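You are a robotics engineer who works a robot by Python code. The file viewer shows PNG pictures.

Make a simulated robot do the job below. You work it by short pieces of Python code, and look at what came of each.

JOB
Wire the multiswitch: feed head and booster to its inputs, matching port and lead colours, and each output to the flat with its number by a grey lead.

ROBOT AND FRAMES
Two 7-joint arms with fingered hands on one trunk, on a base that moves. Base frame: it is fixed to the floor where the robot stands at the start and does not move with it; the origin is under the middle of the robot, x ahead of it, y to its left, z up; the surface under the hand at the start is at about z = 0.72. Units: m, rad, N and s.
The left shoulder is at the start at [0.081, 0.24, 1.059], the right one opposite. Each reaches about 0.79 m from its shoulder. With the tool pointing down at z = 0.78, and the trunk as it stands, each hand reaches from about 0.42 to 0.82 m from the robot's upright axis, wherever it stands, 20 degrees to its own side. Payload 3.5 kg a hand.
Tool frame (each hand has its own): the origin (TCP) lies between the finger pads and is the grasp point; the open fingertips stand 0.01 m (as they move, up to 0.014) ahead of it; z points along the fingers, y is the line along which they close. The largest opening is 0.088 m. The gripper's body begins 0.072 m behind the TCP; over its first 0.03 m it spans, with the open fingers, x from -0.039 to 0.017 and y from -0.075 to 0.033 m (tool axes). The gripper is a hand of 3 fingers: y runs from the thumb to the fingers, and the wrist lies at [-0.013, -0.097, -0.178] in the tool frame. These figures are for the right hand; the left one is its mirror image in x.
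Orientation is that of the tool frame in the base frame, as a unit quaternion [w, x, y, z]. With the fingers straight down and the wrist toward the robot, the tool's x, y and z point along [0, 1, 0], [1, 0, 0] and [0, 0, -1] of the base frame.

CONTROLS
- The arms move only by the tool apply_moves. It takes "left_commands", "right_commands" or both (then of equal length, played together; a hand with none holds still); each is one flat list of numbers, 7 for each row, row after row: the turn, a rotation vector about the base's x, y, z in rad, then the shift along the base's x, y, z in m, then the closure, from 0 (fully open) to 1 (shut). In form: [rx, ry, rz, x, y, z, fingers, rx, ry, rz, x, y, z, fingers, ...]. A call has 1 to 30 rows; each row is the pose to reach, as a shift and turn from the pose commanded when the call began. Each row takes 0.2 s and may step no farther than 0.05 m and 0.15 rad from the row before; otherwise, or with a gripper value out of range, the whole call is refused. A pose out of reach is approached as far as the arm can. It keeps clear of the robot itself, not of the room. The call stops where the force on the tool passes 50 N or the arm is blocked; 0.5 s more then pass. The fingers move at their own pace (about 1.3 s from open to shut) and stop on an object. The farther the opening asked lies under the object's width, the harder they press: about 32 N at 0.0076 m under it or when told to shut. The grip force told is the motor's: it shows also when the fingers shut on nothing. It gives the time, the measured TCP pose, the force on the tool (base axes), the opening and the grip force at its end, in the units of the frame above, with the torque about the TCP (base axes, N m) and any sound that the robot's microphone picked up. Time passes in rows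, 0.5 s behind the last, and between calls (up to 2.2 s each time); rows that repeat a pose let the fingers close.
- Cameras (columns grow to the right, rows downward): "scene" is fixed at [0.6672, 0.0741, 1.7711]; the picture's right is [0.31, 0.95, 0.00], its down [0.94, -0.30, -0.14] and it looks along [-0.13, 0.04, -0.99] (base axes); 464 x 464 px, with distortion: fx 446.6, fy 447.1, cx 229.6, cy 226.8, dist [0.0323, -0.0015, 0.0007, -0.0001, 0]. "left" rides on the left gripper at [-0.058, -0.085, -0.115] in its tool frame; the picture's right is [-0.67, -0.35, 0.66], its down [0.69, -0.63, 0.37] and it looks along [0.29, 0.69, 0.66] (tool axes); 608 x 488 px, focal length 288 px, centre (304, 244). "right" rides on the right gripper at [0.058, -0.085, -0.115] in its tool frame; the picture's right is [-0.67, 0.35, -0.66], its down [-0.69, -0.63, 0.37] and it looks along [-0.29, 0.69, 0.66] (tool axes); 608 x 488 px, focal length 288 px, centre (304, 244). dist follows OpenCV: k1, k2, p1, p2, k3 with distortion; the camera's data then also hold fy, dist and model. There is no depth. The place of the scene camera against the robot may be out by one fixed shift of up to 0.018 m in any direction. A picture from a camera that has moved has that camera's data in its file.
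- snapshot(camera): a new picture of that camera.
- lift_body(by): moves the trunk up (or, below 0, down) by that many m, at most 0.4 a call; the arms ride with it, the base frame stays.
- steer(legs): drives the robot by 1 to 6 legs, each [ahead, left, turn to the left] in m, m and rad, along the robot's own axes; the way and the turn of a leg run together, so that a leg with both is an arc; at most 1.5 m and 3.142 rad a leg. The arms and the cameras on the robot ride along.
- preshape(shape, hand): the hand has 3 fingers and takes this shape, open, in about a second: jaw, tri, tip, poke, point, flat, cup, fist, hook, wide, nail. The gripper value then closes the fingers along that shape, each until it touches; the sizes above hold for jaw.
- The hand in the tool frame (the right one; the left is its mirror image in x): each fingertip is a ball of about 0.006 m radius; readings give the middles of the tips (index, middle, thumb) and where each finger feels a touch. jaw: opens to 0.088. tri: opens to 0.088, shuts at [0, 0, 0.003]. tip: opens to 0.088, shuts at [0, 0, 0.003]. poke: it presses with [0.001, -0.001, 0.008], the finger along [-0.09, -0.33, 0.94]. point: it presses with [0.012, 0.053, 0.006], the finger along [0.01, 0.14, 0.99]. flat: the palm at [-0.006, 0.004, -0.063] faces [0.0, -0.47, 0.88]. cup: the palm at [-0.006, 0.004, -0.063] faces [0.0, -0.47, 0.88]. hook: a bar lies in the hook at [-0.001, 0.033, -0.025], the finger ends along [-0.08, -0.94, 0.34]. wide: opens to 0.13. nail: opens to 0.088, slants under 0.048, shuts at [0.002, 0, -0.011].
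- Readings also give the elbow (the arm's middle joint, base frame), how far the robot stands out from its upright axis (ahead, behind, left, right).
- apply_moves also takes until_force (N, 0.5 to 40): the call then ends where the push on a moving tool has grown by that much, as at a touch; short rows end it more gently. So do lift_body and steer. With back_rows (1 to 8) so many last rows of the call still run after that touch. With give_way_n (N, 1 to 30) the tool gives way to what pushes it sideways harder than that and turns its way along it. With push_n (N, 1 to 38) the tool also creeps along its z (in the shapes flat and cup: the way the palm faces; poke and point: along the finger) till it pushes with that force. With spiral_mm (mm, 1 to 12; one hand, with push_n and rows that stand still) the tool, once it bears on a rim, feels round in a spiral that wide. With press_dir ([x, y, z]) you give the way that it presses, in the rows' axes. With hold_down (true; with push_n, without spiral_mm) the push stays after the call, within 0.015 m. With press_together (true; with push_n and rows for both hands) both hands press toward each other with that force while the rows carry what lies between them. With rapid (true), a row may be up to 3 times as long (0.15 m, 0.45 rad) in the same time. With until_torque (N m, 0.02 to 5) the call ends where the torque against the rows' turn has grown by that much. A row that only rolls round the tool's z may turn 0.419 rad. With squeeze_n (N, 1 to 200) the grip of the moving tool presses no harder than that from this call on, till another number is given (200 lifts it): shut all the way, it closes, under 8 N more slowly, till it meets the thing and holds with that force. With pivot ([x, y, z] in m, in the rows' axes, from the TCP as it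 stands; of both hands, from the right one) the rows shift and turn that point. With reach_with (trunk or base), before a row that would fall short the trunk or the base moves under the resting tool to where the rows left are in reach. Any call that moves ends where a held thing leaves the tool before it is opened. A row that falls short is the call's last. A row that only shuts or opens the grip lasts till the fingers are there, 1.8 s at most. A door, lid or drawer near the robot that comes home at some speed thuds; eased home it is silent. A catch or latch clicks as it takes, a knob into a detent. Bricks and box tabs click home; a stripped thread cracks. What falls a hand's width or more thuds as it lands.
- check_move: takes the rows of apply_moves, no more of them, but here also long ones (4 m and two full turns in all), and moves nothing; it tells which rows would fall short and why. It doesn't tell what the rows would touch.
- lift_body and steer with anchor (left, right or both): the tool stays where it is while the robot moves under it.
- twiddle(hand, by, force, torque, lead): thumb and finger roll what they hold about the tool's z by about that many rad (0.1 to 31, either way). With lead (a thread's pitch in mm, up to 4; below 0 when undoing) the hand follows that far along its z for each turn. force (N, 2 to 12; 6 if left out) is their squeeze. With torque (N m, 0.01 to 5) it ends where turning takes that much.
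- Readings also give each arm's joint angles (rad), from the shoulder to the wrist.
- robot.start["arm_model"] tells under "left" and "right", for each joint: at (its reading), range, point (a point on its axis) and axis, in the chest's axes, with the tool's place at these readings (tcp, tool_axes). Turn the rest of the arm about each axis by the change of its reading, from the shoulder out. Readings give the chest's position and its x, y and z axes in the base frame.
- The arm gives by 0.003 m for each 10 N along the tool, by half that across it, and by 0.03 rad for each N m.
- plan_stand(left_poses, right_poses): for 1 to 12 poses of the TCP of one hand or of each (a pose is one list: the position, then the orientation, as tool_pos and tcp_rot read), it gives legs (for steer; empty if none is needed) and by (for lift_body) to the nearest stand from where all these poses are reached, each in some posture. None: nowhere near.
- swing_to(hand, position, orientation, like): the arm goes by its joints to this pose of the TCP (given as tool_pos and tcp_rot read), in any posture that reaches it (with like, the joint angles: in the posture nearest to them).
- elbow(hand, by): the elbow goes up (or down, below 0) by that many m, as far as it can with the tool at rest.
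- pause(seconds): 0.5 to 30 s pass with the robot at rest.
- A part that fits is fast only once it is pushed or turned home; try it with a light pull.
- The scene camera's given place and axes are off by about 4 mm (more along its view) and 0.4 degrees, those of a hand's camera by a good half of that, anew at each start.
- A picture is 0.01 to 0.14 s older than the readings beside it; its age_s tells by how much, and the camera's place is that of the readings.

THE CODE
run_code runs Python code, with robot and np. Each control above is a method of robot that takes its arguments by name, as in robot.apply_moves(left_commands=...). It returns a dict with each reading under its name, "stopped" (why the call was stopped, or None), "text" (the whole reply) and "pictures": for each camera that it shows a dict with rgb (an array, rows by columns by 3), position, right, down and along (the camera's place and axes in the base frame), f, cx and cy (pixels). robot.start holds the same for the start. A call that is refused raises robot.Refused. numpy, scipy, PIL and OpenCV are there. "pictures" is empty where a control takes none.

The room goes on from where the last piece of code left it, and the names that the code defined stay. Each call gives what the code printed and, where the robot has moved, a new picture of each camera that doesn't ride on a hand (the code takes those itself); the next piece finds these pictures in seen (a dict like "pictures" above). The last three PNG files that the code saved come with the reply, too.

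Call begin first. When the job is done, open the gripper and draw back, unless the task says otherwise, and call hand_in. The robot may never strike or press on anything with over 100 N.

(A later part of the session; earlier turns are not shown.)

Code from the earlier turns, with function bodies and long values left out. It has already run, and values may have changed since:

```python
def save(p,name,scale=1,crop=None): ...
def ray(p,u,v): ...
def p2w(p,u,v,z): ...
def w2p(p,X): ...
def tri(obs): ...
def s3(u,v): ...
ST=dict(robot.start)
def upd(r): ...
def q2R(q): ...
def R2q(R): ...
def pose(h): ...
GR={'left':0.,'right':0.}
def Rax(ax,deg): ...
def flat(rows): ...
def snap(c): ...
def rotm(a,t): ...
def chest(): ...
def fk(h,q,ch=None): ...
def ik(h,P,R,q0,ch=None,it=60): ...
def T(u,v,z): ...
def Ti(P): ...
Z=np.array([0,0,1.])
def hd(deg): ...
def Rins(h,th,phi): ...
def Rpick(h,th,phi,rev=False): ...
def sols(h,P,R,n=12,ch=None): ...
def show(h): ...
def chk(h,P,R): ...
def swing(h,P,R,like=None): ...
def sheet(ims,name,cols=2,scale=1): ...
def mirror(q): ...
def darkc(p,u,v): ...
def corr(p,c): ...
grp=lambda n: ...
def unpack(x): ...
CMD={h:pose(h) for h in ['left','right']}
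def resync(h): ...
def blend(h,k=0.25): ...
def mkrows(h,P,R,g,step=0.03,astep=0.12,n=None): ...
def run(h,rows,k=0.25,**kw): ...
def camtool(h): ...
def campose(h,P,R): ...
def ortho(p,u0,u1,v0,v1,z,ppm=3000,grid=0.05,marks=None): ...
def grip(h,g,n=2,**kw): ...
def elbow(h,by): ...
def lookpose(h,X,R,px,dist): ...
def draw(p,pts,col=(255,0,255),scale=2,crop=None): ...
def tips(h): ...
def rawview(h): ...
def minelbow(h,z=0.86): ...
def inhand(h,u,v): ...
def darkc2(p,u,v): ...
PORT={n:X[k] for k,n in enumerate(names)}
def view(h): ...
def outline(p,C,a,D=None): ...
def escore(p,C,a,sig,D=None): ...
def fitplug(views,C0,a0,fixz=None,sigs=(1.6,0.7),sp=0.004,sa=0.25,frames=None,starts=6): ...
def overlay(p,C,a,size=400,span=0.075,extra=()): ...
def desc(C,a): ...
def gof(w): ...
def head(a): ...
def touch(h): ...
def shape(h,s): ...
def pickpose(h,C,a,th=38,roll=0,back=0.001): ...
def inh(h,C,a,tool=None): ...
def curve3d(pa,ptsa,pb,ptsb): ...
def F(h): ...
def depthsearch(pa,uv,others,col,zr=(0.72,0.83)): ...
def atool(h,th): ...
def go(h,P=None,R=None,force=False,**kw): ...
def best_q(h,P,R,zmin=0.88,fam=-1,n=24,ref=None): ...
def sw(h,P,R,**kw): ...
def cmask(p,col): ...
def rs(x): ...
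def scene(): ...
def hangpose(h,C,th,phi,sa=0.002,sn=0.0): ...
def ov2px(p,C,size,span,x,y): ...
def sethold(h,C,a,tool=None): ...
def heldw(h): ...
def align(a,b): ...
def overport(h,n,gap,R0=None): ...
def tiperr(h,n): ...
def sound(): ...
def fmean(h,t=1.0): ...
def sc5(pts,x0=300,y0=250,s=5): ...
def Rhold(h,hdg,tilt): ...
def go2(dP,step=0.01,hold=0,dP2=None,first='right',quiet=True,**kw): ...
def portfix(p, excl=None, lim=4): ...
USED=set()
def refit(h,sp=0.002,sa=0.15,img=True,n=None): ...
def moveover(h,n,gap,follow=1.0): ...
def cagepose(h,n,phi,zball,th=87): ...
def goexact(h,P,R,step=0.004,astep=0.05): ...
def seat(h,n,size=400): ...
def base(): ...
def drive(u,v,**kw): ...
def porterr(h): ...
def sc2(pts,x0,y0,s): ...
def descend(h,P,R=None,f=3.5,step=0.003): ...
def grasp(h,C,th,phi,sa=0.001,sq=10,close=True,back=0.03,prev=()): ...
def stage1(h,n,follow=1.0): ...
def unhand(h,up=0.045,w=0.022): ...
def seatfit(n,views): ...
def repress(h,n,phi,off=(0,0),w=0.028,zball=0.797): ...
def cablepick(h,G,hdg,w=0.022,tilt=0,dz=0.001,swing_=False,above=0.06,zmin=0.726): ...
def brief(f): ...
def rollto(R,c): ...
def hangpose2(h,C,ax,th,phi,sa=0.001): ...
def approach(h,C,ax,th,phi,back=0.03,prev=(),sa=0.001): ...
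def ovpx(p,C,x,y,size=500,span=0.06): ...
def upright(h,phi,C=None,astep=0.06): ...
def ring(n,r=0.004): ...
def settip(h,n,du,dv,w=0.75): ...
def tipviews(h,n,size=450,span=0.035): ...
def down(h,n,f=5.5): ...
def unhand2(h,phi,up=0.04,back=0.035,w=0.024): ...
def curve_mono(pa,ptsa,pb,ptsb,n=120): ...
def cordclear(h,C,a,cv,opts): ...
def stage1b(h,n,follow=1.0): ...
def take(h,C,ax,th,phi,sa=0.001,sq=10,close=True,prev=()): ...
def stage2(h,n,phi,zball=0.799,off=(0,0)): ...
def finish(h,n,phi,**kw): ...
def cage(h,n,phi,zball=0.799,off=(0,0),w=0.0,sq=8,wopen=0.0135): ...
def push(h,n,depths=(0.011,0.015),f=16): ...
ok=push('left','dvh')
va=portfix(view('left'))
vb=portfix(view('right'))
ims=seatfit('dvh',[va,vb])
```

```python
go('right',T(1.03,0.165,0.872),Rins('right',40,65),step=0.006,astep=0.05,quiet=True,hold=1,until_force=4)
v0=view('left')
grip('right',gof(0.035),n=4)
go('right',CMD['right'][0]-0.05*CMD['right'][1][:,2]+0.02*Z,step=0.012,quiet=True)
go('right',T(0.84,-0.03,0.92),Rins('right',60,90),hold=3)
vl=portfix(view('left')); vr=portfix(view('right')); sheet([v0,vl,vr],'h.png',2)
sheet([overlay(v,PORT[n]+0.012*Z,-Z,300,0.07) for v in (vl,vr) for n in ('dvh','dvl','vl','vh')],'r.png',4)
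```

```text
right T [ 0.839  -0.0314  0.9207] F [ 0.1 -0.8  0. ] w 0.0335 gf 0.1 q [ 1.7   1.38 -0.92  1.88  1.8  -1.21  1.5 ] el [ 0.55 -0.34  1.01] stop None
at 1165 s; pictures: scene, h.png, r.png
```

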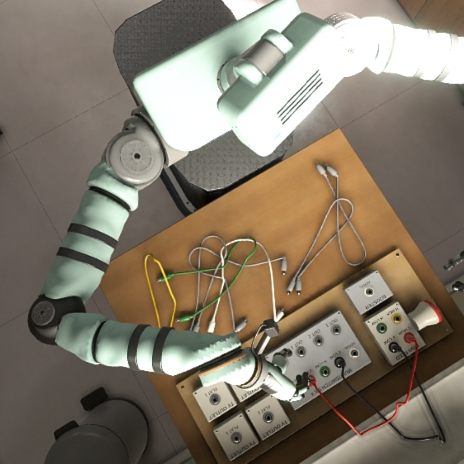

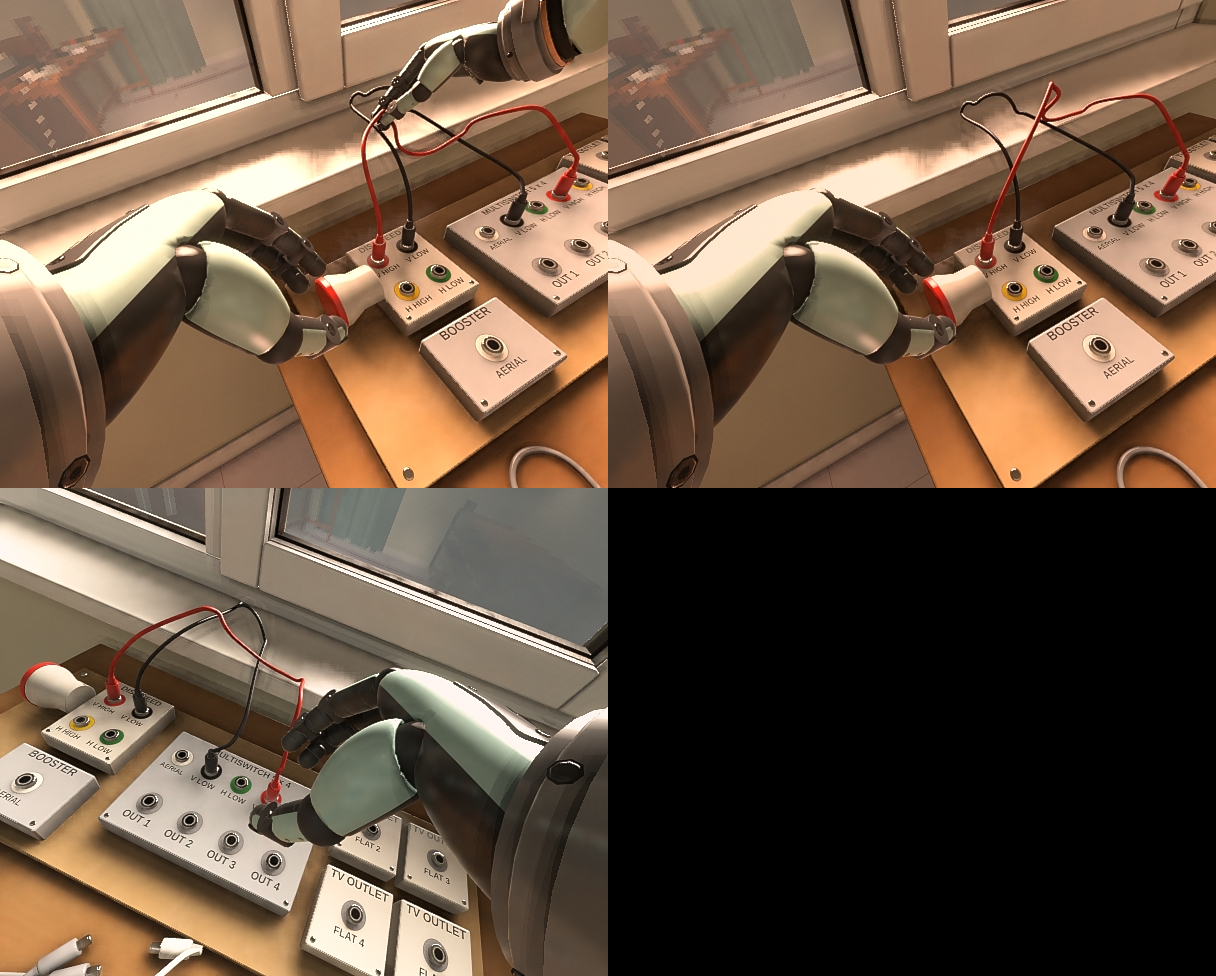

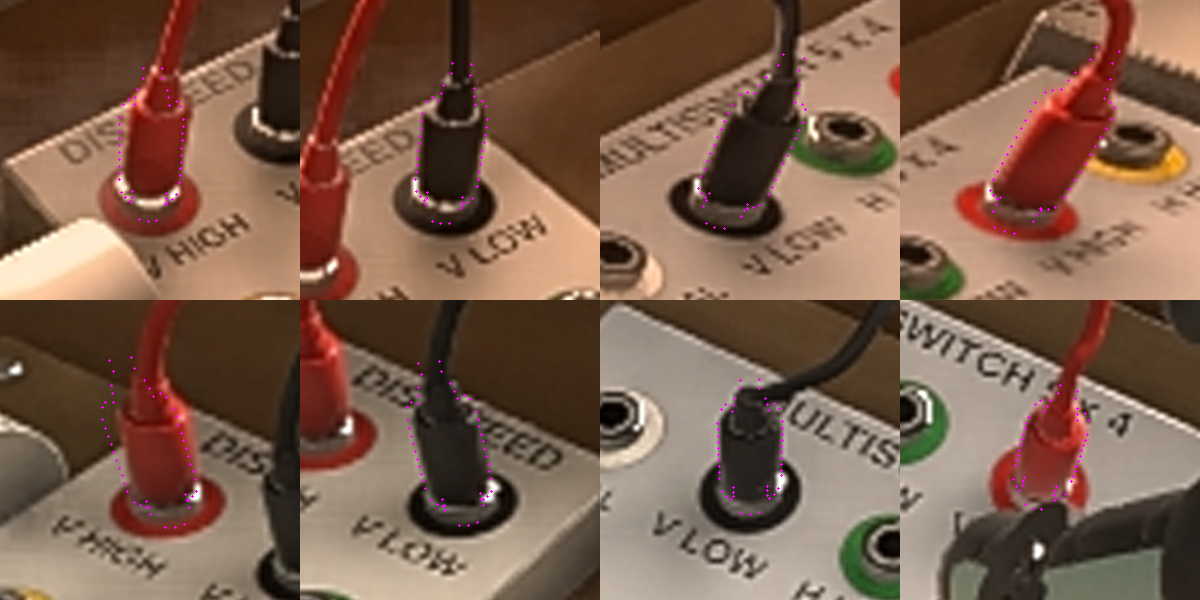

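```python
go('left',T(0.72,0.30,0.92),Rins('left',60,-100),quiet=True)
go('right',T(0.72,-0.10,0.95),Rins('right',70,110),quiet=True)
upd(robot.lift_body(by=0.08,anchor='both')); resync('left'); resync('right')
drive(0.17,0.03)
go('left',T(0.66,0.16,0.86),Rins('left',60,-110),quiet=True)
go('right',T(0.74,-0.22,0.90),Rins('right',70,120),quiet=True,hold=2)
vl=view('left'); vr=view('right'); s=scene()
sheet([vl,vr],'h.png'); save(ortho(s,0.46,0.80,-0.32,0.16,0.728,2200),'o.png'); show('left'); show('right')
```

```text
base [0.1681 0.0276 0.22  ] None
left T [0.6606 0.1598 0.8618] F [-0.4  0.1 -0.2] w 0.024 gf 0.1 q [ 0.94  1.24 -0.71  2.15  1.53 -0.99  1.18] el [0.43 0.51 0.99] stop None
right T [ 0.739 -0.22   0.899] F [ 0.2 -0.4 -0.4] w 0.0335 gf 0.1 q [ 1.23  1.41 -0.92  1.7   2.17 -1.05  0.35] el [ 0.43 -0.47  1.07] stop None
at 1175 s; pictures: scene, h.png, o.png
```

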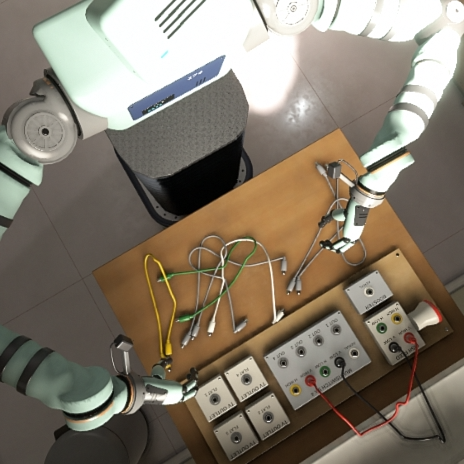

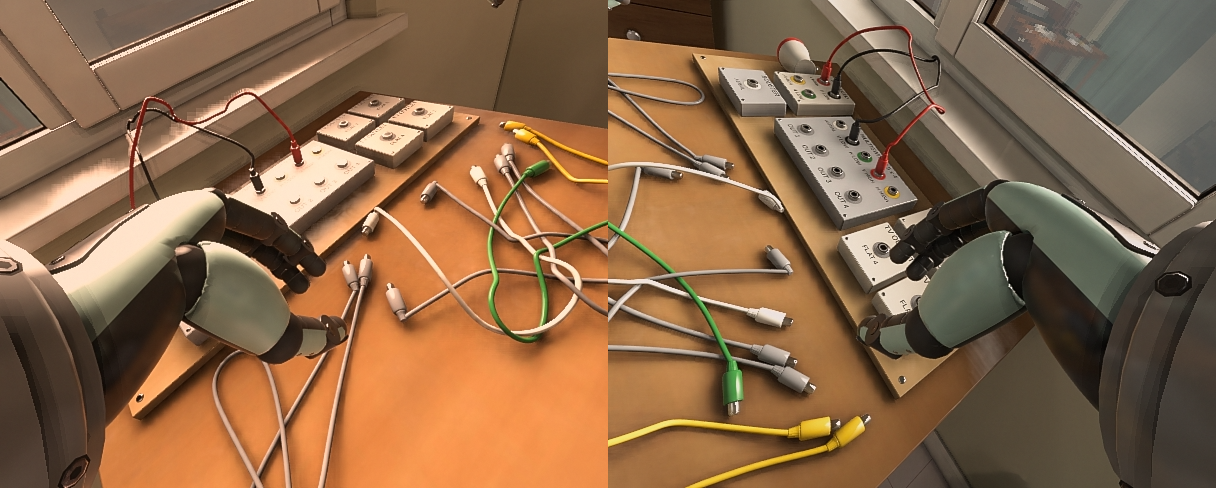

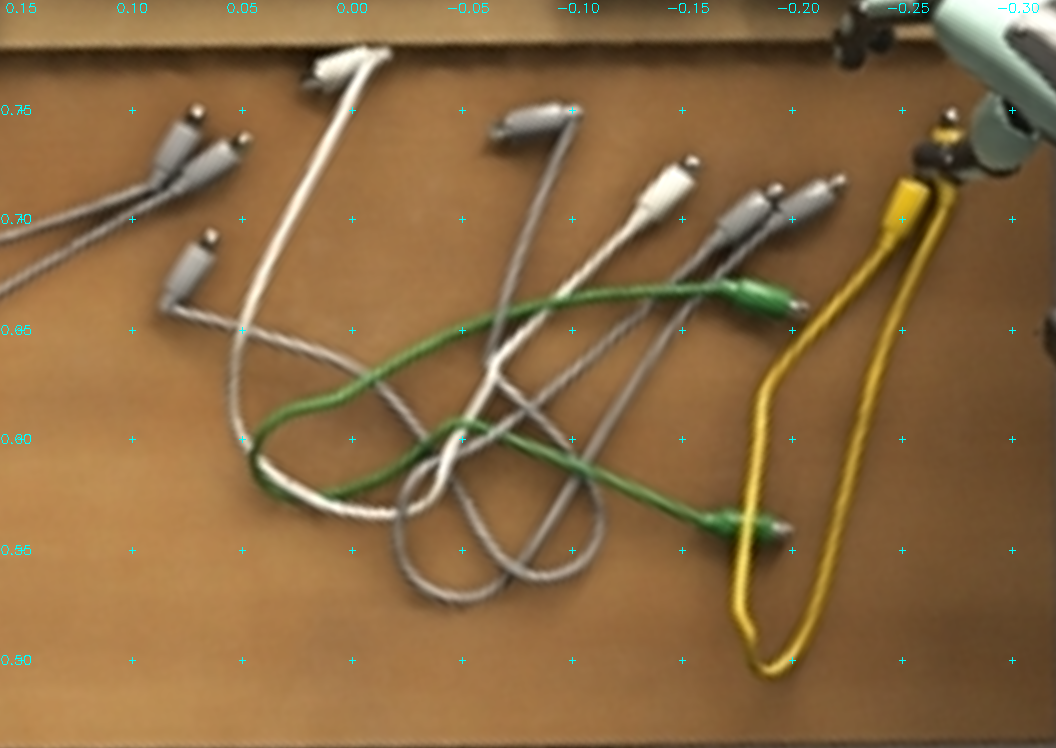

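```python
go('left',T(0.60,0.10,0.82),Rins('left',60,-120),quiet=True,hold=2); vl=view('left')
go('right',T(0.64,-0.12,0.85),Rins('right',70,130),quiet=True,hold=2); vr=view('right')
save(vl,'a.png',2,(250,100,608,488)); save(vr,'b.png',2,(0,100,400,488))
```

```text
at 1179 s; pictures: scene, a.png, b.png
```

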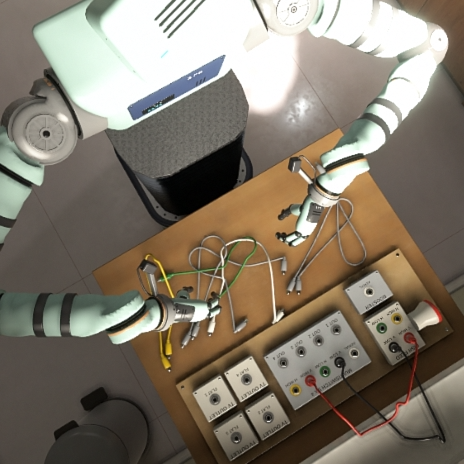

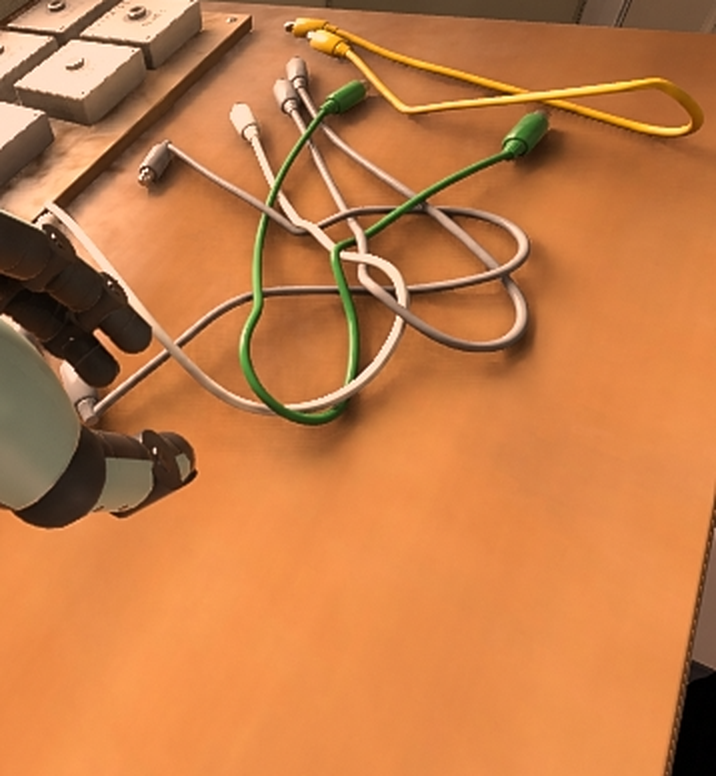

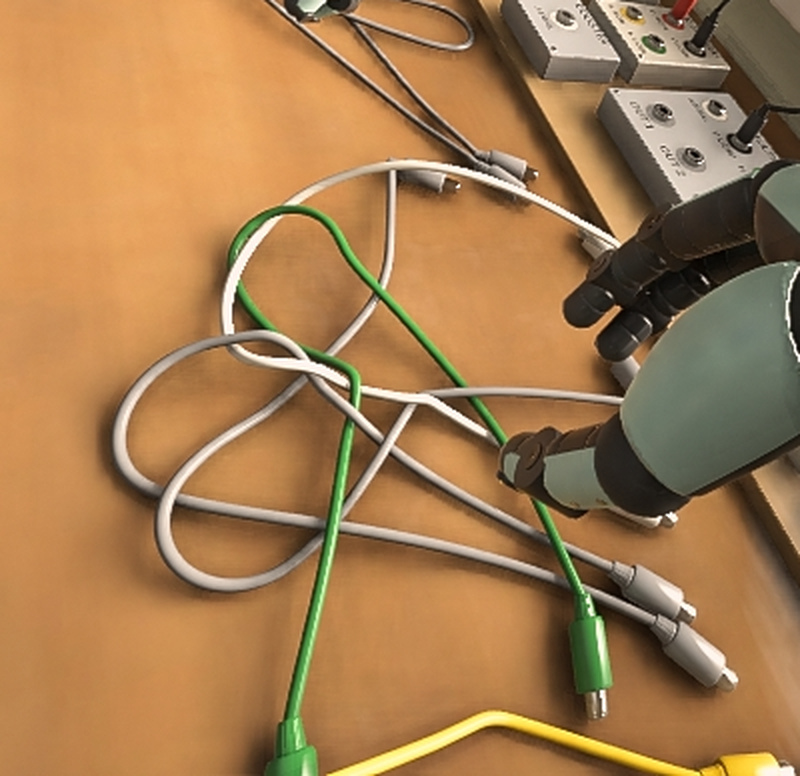

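```python
gL=sc2([(325,108),(290,158),(268,205),(258,260),(257,305),(244,350),(258,392),(285,413),(320,419),(345,400),(353,350),(343,290),(337,250),(375,228),(440,185),(505,155)],250,100,2)
gR=sc2([(585,600),(545,515),(495,432),(440,358),(385,297),(350,260),(330,225),(295,208),(255,220),(235,255),(245,300),(280,338),(320,357),(355,378),(345,470),(320,590),(292,720)],0,100,2)
gv=curve_mono(vl,gL,vr,gR,160)
wL=sc2([(60,213),(110,280),(165,342),(215,388),(270,407),(330,398),(380,360),(403,310),(395,272),(355,255),(305,225),(280,195),(255,140)],250,100,2)
wR=sc2([(615,242),(540,198),(470,172),(400,163),(340,176),(290,203),(250,245),(230,295),(232,345),(265,362),(320,370),(370,392),(425,400),(490,437),(560,475),(620,505)],0,100,2)
wv=curve_mono(vl,wL,vr,wR,160)
```

```text
0 [ 0.669  -0.1679  0.7291] s 0.000 e 0.4
1 [ 0.6705 -0.1251  0.7193] s 0.044 e 1.4
2 [ 0.6641 -0.0844  0.7158] s 0.085 e 0.0
3 [ 0.6405 -0.0309  0.7296] s 0.145 e 0.6
4 [0.6219 0.0024 0.7394] s 0.185 e 0.5
5 [0.6127 0.0294 0.7434] s 0.214 e 0.3
6 [0.5986 0.0422 0.7392] s 0.233 e 1.4
7 [0.5867 0.0427 0.734 ] s 0.246 e 1.1
8 [0.5767 0.0332 0.7243] s 0.263 e 0.3
9 [0.5746 0.0158 0.7167] s 0.282 e 3.5
10 [ 0.5799 -0.0053  0.7235] s 0.305 e 0.6
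11 [ 0.5963 -0.0315  0.7285] s 0.336 e 0.1
12 [ 0.6069 -0.0483  0.7352] s 0.357 e 0.6
13 [ 0.5996 -0.0747  0.7304] s 0.385 e 1.0
14 [ 0.5833 -0.1144  0.7329] s 0.428 e 1.4
15 [ 0.5643 -0.158   0.726 ] s 0.476 e 0.3
0 [0.7394 0.0051 0.7558] s 0.000 e 0.0
1 [0.6733 0.0383 0.7664] s 0.075 e 0.1
2 [0.6371 0.0495 0.7571] s 0.114 e 0.5
3 [0.6138 0.0515 0.7436] s 0.141 e 1.8
4 [0.5937 0.0429 0.7331] s 0.165 e 0.4
5 [0.577  0.023  0.7255] s 0.192 e 0.6
6 [ 0.5685 -0.0067  0.722 ] s 0.223 e 0.0
7 [ 0.5675 -0.0236  0.7385] s 0.247 e 0.1
8 [ 0.5767 -0.0382  0.7436] s 0.265 e 0.8
9 [ 0.5972 -0.0457  0.7384] s 0.287 e 0.8
10 [ 0.6315 -0.0642  0.7292] s 0.327 e 0.7
11 [ 0.659  -0.0889  0.7217] s 0.365 e 0.8
12 [ 0.6977 -0.1304  0.7228] s 0.422 e 1.0
at 1179 s; pictures: none, as the robot has not moved
```

```python
go('right',T(0.64,-0.22,0.88),Rins('right',70,130),quiet=True)
G=T(0.627,-0.007,0.737)
RL=Rins('left',80,-72)
print(chk('left',G+0.04*Z,RL),chk('left',G,RL))
go('left',G+0.10*Z,Rins('left',75,-90),g=gof(0.024),quiet=True)
go('left',G+0.04*Z,RL,hold=2); vl2=view('left'); vr2=view('right')
sheet([draw(vl2,[G]+list(gv),scale=2,crop=(250,150,550,450)),draw(vr2,[G],scale=2,crop=(0,50,300,350))],'h.png')
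```

```text
every row is in reach every row is in reach
left T [ 0.6261 -0.0085  0.7759] F [ 0.8 -0.3 -0.9] w 0.024 gf 0.0 q [ 1.28  0.39 -1.22  1.97  1.3  -2.35  2.83] el [0.54 0.29 0.92] stop None
at 1183 s; pictures: scene, h.png
```

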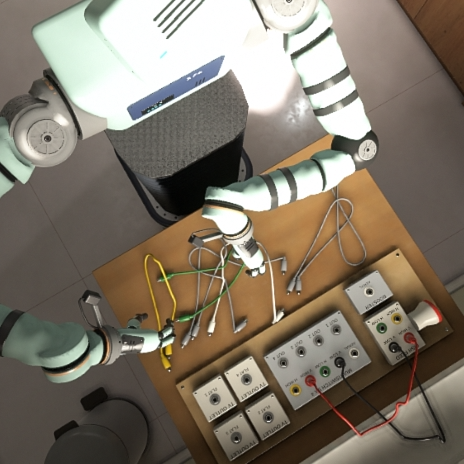

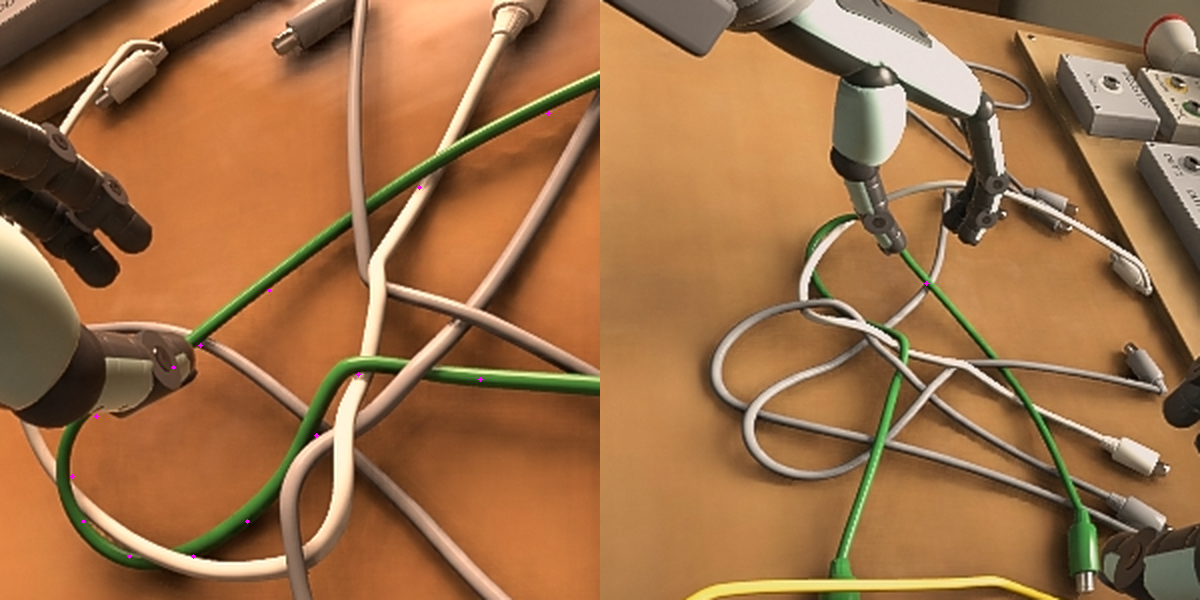

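```python
gR=sc2([(302,250),(330,287),(365,325),(400,368),(440,430),(478,510)],0,50,2)
g2=curve_mono(vl2,sc2([(200,333),(260,290),(330,237),(400,187)],250,150,2)[::1],vr2,gR)
b2=curve_mono(vl2,sc2([(120,327),(170,331),(215,348),(280,397)],250,150,2),vr2,sc2([(345,215),(342,255),(330,283),(300,310),(265,345)],0,50,2))
```

```text
0 [ 0.6119 -0.0234  0.7787] s 0.000 e 2.1
1 [ 0.6078 -0.0444  0.7984] s 0.029 e 1.3
2 [ 0.6046 -0.0613  0.8145] s 0.053 e 1.8
3 [ 0.6023 -0.073   0.8254] s 0.069 e 1.1
0 [0.6423 0.0211 0.736 ] s 0.000 e 0.3
1 [0.6342 0.0019 0.738 ] s 0.021 e 0.0
2 [ 0.6249 -0.0113  0.7366] s 0.037 e 0.5
3 [ 0.6075 -0.0256  0.7316] s 0.060 e 0.1
at 1183 s; pictures: none, as the robot has not moved
```

```python
pts=sc2([(200,333),(260,290),(330,237),(400,187)],250,150,2)
g2=curve_mono(vl2,pts,vl,gL[:7][::-1])
for uv in pts: X,c=depthsearch(vl2,uv,[vl,vr,vr2],'g',zr=(0.72,0.77)); print(Ti(X),c)
```

```text
0 [ 0.6281 -0.01    0.7432] s 0.000 e 0.1
1 [ 0.6383 -0.0296  0.7365] s 0.023 e 0.5
2 [ 0.6491 -0.0543  0.7326] s 0.050 e 0.1
3 [ 0.6556 -0.0783  0.735 ] s 0.075 e 0.2
[ 0.6277 -0.0103  0.744 ] -0.08566326418167586
[ 0.6392 -0.0292  0.7345] -1.7331165788799647
[ 0.6504 -0.0541  0.7305] -1.6462310580373996
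[ 0.6568 -0.0784  0.733 ] -2.2802882463386984
at 1183 s; pictures: none, as the robot has not moved
```

```python
G=T(0.618,0.010,0.745)
go('left',G+0.02*Z,RL,g=gof(0.018),step=0.008,hold=1,quiet=True); v0=view('left')
descend('left',G,RL); v1=view('left')
grip('left',1.0,n=4,squeeze_n=20); show('left'); v2=view('left')
sheet([draw(v,[G],scale=2,crop=(230,200,450,420)) for v in (v0,v1,v2)],'h.png',3)
```

```text
left T [0.6174 0.0091 0.7452] F [-0.2  0.4 -0.3] w 0.0002 gf 20.1 q [ 1.21  0.43 -1.27  1.99  1.18 -2.28  2.81] el [0.53 0.31 0.9 ] stop None
at 1188 s; pictures: scene, h.png
```

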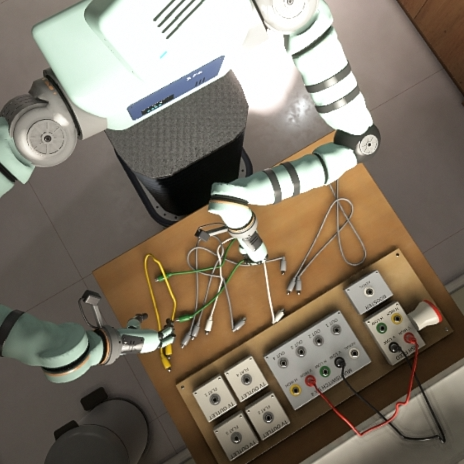

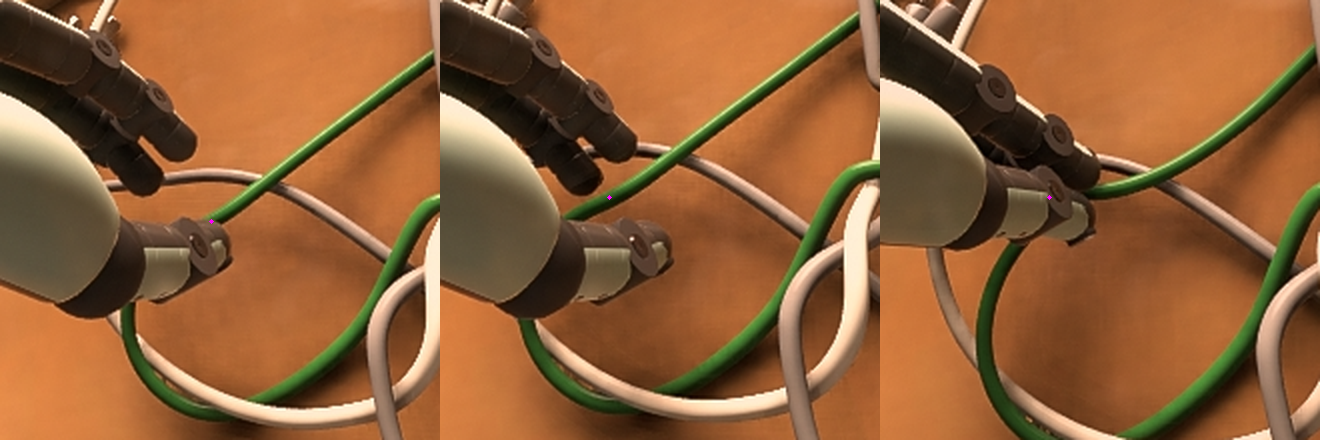

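```python
ims=[draw(vl2,[],scale=5,crop=(390,220,490,300))]
go('left',T(0.61,0.06,0.785),Rins('left',78,-85),step=0.008,astep=0.05,until_force=4); 
vl=view('left'); vr=view('right')
sheet(ims,'r.png',1); sheet([vl,vr],'h.png')
```

```text
left T [0.6103 0.0586 0.7851] F [ 0.7 -0.8  0.1] w 0.0002 gf 19.8 q [ 1.2   0.71 -1.19  2.26  1.13 -2.03  2.48] el [0.52 0.39 0.93] stop None
at 1191 s; pictures: scene, r.png, h.png
```

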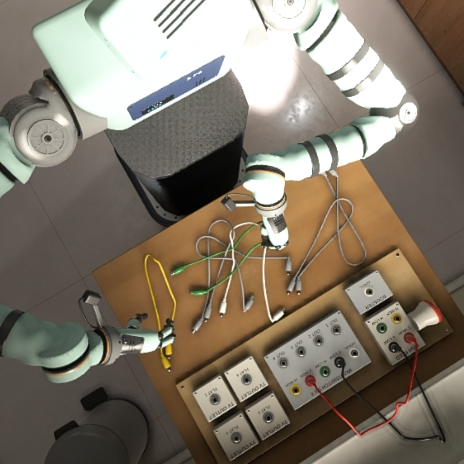

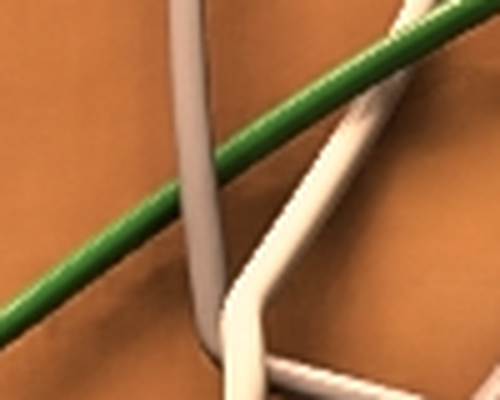

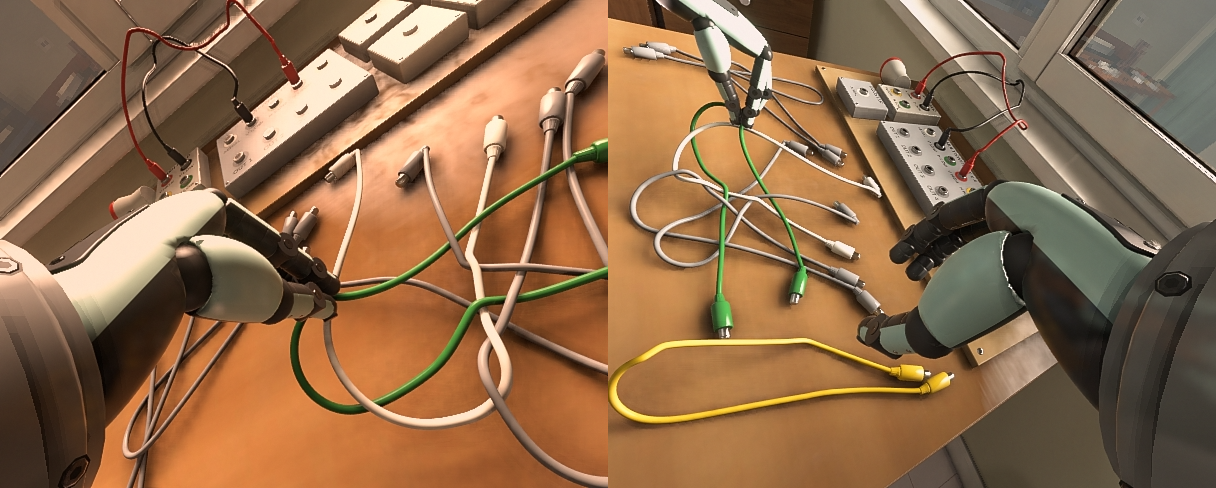

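```python
go('right',T(0.62,-0.13,0.86),Rins('right',65,130),quiet=True,hold=2); vr=view('right')
save(vl,'a.png',3,(270,130,608,488)); save(vr,'b.png',3,(0,100,330,450))
```

```text
at 1193 s; pictures: scene, a.png, b.png
```

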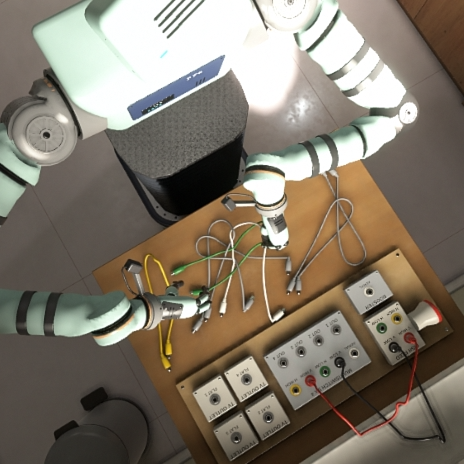

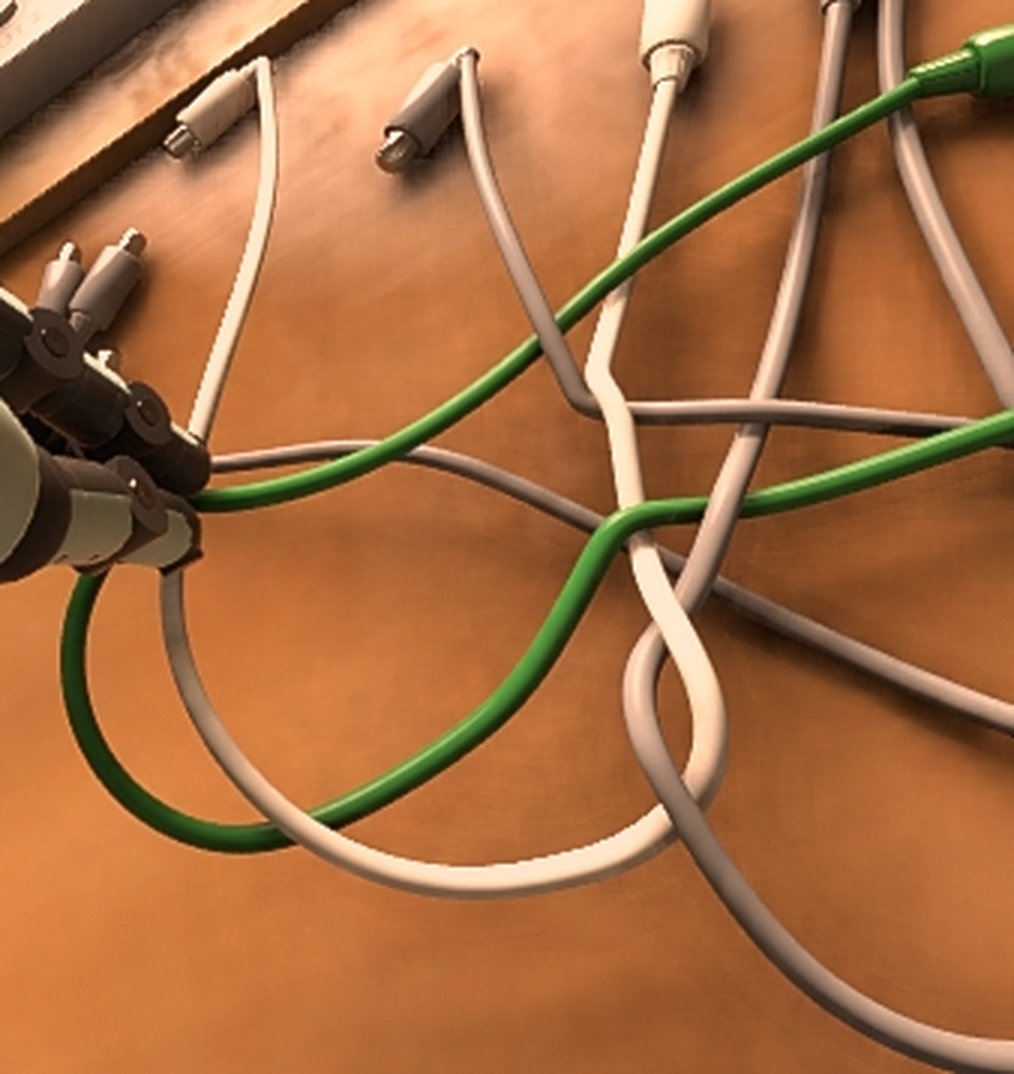

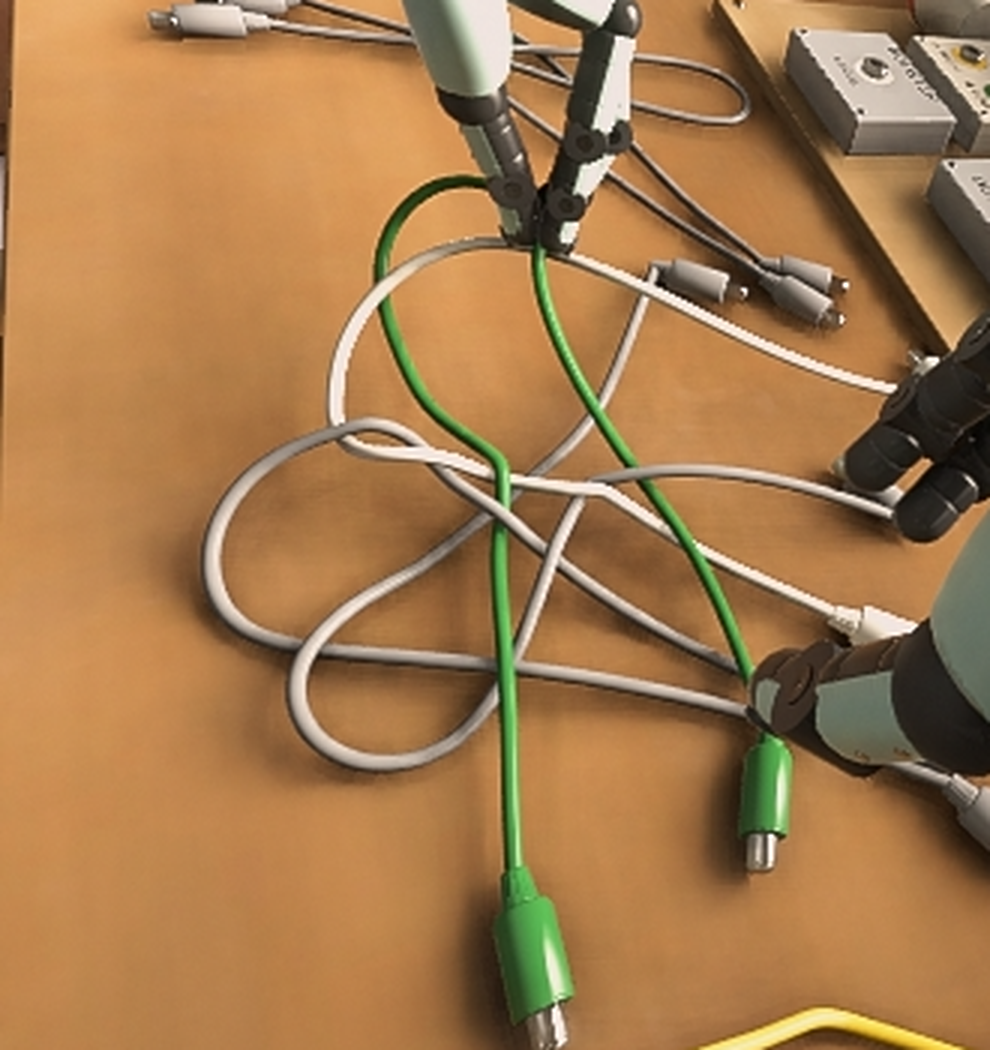

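```python
aL=sc2([(632,690),(665,630),(700,575),(722,515),(740,465),(770,390),(795,290),(812,200),(830,60)],270,130,3)
aR=sc2([(370,425),(410,440),(450,475),(505,515),(555,555),(620,605),(690,642),(740,665)],0,100,3)
av=curve_mono(vl,aL,vr,aR,160)
gn=curve_mono(vl,sc2([(400,787),(480,725),(550,650),(600,555),(630,520)],270,130,3),vr,sc2([(385,310),(400,360),(430,410),(470,440),(500,465),(502,520)],0,100,3))
wv=curve_mono(vl,sc2([(690,665),(650,580),(625,470),(600,370),(620,290)],270,130,3),vr,sc2([(370,453),(430,457),(500,475),(560,487),(605,490),(660,525)],0,100,3))
```

```text
0 [0.559  0.0075 0.7484] s 0.000 e 0.0
1 [ 0.5639 -0.0017  0.7503] s 0.011 e 0.0
2 [ 0.5684 -0.0109  0.7507] s 0.021 e 0.1
3 [ 0.5751 -0.0199  0.7488] s 0.032 e 0.0
4 [ 0.5814 -0.0279  0.7465] s 0.043 e 0.0
5 [ 0.5914 -0.0415  0.7419] s 0.060 e 0.3
6 [ 0.6099 -0.0621  0.7314] s 0.090 e 0.0
7 [ 0.6254 -0.0786  0.7298] s 0.112 e 0.1
8 [ 0.6344 -0.0934  0.7474] s 0.137 e 19.7
0 [0.5633 0.0484 0.7384] s 0.000 e 0.6
1 [0.5655 0.0306 0.7437] s 0.019 e 2.2
2 [0.569  0.0142 0.749 ] s 0.036 e 0.0
3 [ 0.5785 -0.0013  0.7484] s 0.054 e 0.0
4 [ 0.5796 -0.0078  0.7533] s 0.063 e 0.0
0 [ 0.5583 -0.0013  0.7508] s 0.000 e 0.9
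1 [ 0.5721 -0.0052  0.7468] s 0.015 e 0.3
2 [ 0.5907 -0.0143  0.7438] s 0.036 e 0.2
3 [ 0.6092 -0.0229  0.7443] s 0.056 e 0.3
4 [ 0.6243 -0.0376  0.7396] s 0.078 e 0.2
at 1193 s; pictures: none, as the robot has not moved
```

```python
G=T(0.606,-0.058,0.7335); R=Rins('right',82,132)
go('right',G+0.05*Z,R,g=gof(0.02),quiet=True)
go('right',G+0.015*Z,R,step=0.008,quiet=True,hold=1); v0=view('right')
descend('right',G,R); v1=view('right')
grip('right',1.0,n=4,squeeze_n=20); show('right')
go('right',T(0.60,-0.062,0.76),step=0.006,quiet=True,until_force=4); v2=view('right')
sheet([draw(v,[G],scale=2,crop=(100,150,380,430)) for v in (v0,v2)],'h.png',2); save(view('left'),'a.png',2,(270,130,608,488))
```

```text
right T [ 0.6065 -0.0587  0.7339] F [-0.4  0.5 -0.2] w 0.0002 gf 20.3 q [ 1.04  1.05 -1.17  2.17  1.04 -1.01  1.06] el [ 0.46 -0.42  0.96] stop None
at 1203 s; pictures: scene, h.png, a.png
```

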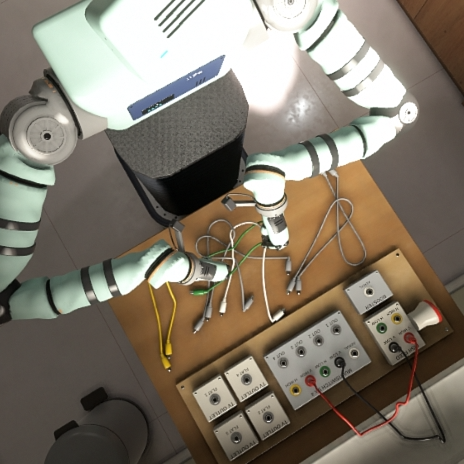

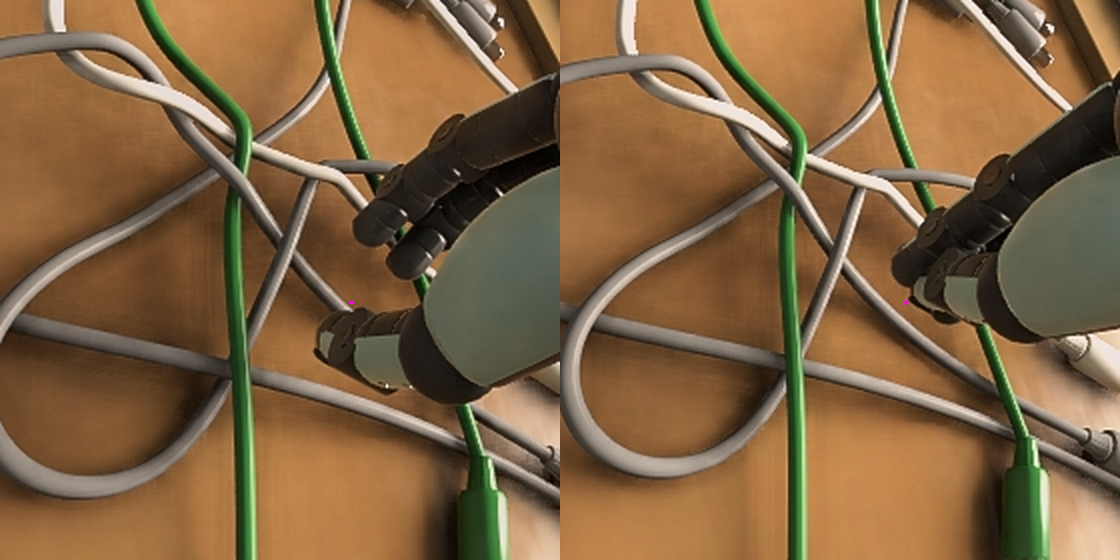

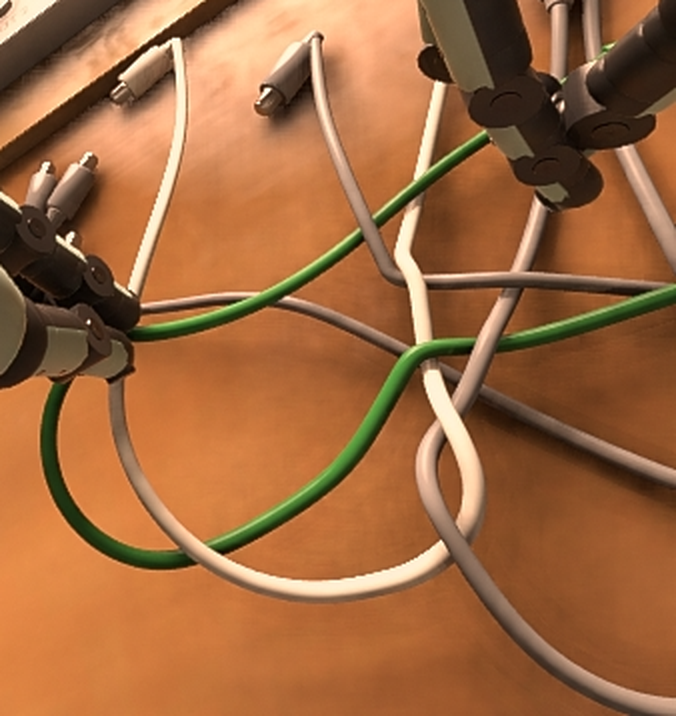

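```python
grip('right',gof(0.02),n=3)
G=T(0.604,-0.056,0.7285)
go('right',G+0.015*Z,R,step=0.008,quiet=True)
descend('right',G,R); v1=view('right')
grip('right',1.0,n=4,squeeze_n=20); show('right')
go('right',T(0.60,-0.060,0.755),step=0.006,quiet=True,until_force=4); v2=view('right')
sheet([draw(v,[G],scale=2,crop=(100,150,380,430)) for v in (v1,v2)],'h.png',2); save(view('left'),'a.png',2,(270,130,608,488))
```

```text
right T [ 0.6035 -0.0569  0.732 ] F [-0.7  1.   1. ] w 0.0206 gf 0.0 q [ 1.03  1.04 -1.16  2.17  1.02 -1.01  1.06] el [ 0.46 -0.42  0.96] stop stopped in row 5 (right hand): the force on the tool changed by as much as was asked; the commanded pose now lies on the row's line, as far along as the tool got
right T [ 0.6039 -0.0572  0.7318] F [ 0.4 -1.   0.8] w 0.0201 gf 0.0 q [ 1.03  1.04 -1.16  2.17  1.02 -1.01  1.06] el [ 0.46 -0.42  0.96] stop stopped in row 2 (right hand): the force on the tool changed by as much as was asked; the commanded pose now lies on the row's line, as far along as the tool got
right T [ 0.604  -0.0568  0.7316] F [ 1.  -1.8  4.6] w 0.0 gf 19.9 q [ 1.03  1.04 -1.16  2.17  1.02 -1.01  1.06] el [ 0.46 -0.42  0.95] stop None
at 1214 s; pictures: scene, h.png, a.png
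```

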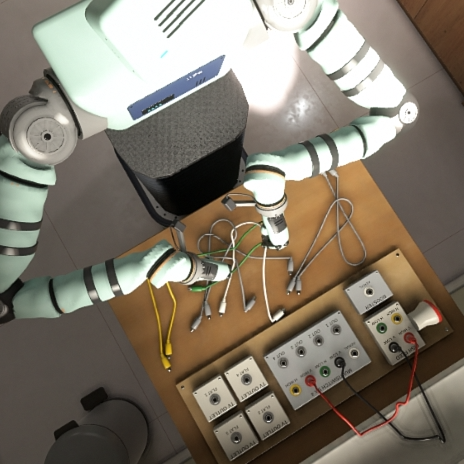

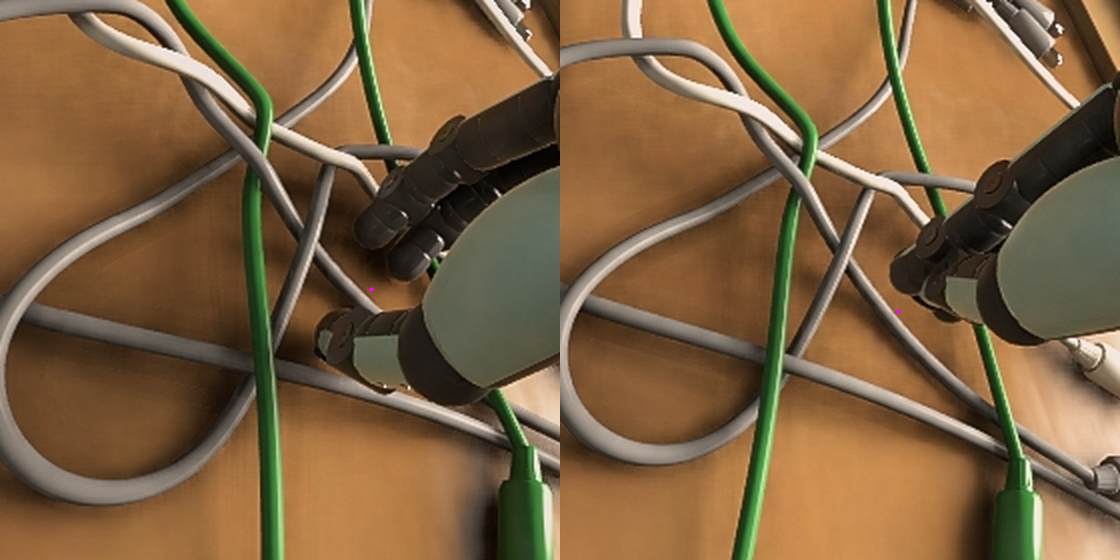

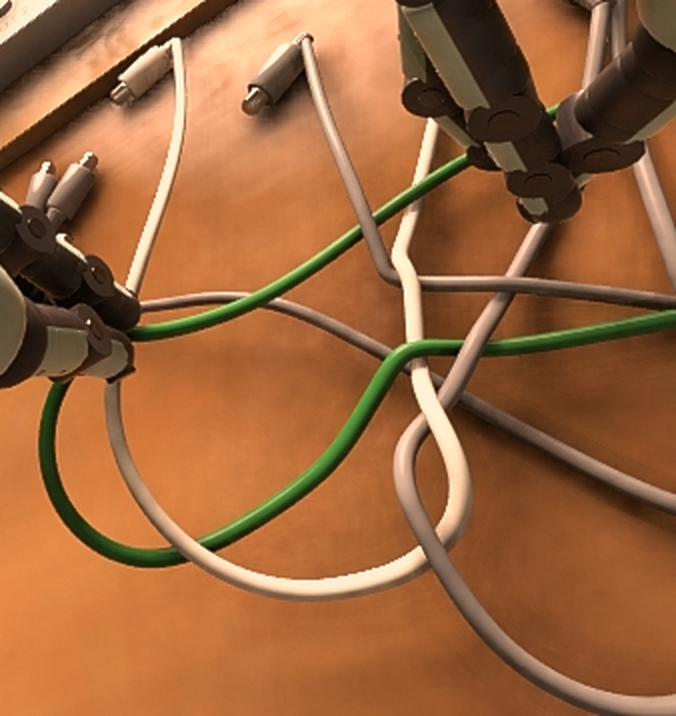

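```python
grip('right',gof(0.02),n=2)
go('right',T(0.60,-0.13,0.84),Rins('right',65,130),quiet=True)
go('left',T(0.615,0.06,0.765),step=0.008,quiet=True)
grip('left',gof(0.022),n=3)
go('left',T(0.60,0.06,0.81),Rins('left',78,-90),step=0.012,quiet=True,hold=3)
vl=view('left'); vr=view('right')
save(vl,'a.png',3,(270,170,608,488)); save(vr,'b.png',3,(0,100,330,450))
```

```text
at 1224 s; pictures: scene, a.png, b.png
```

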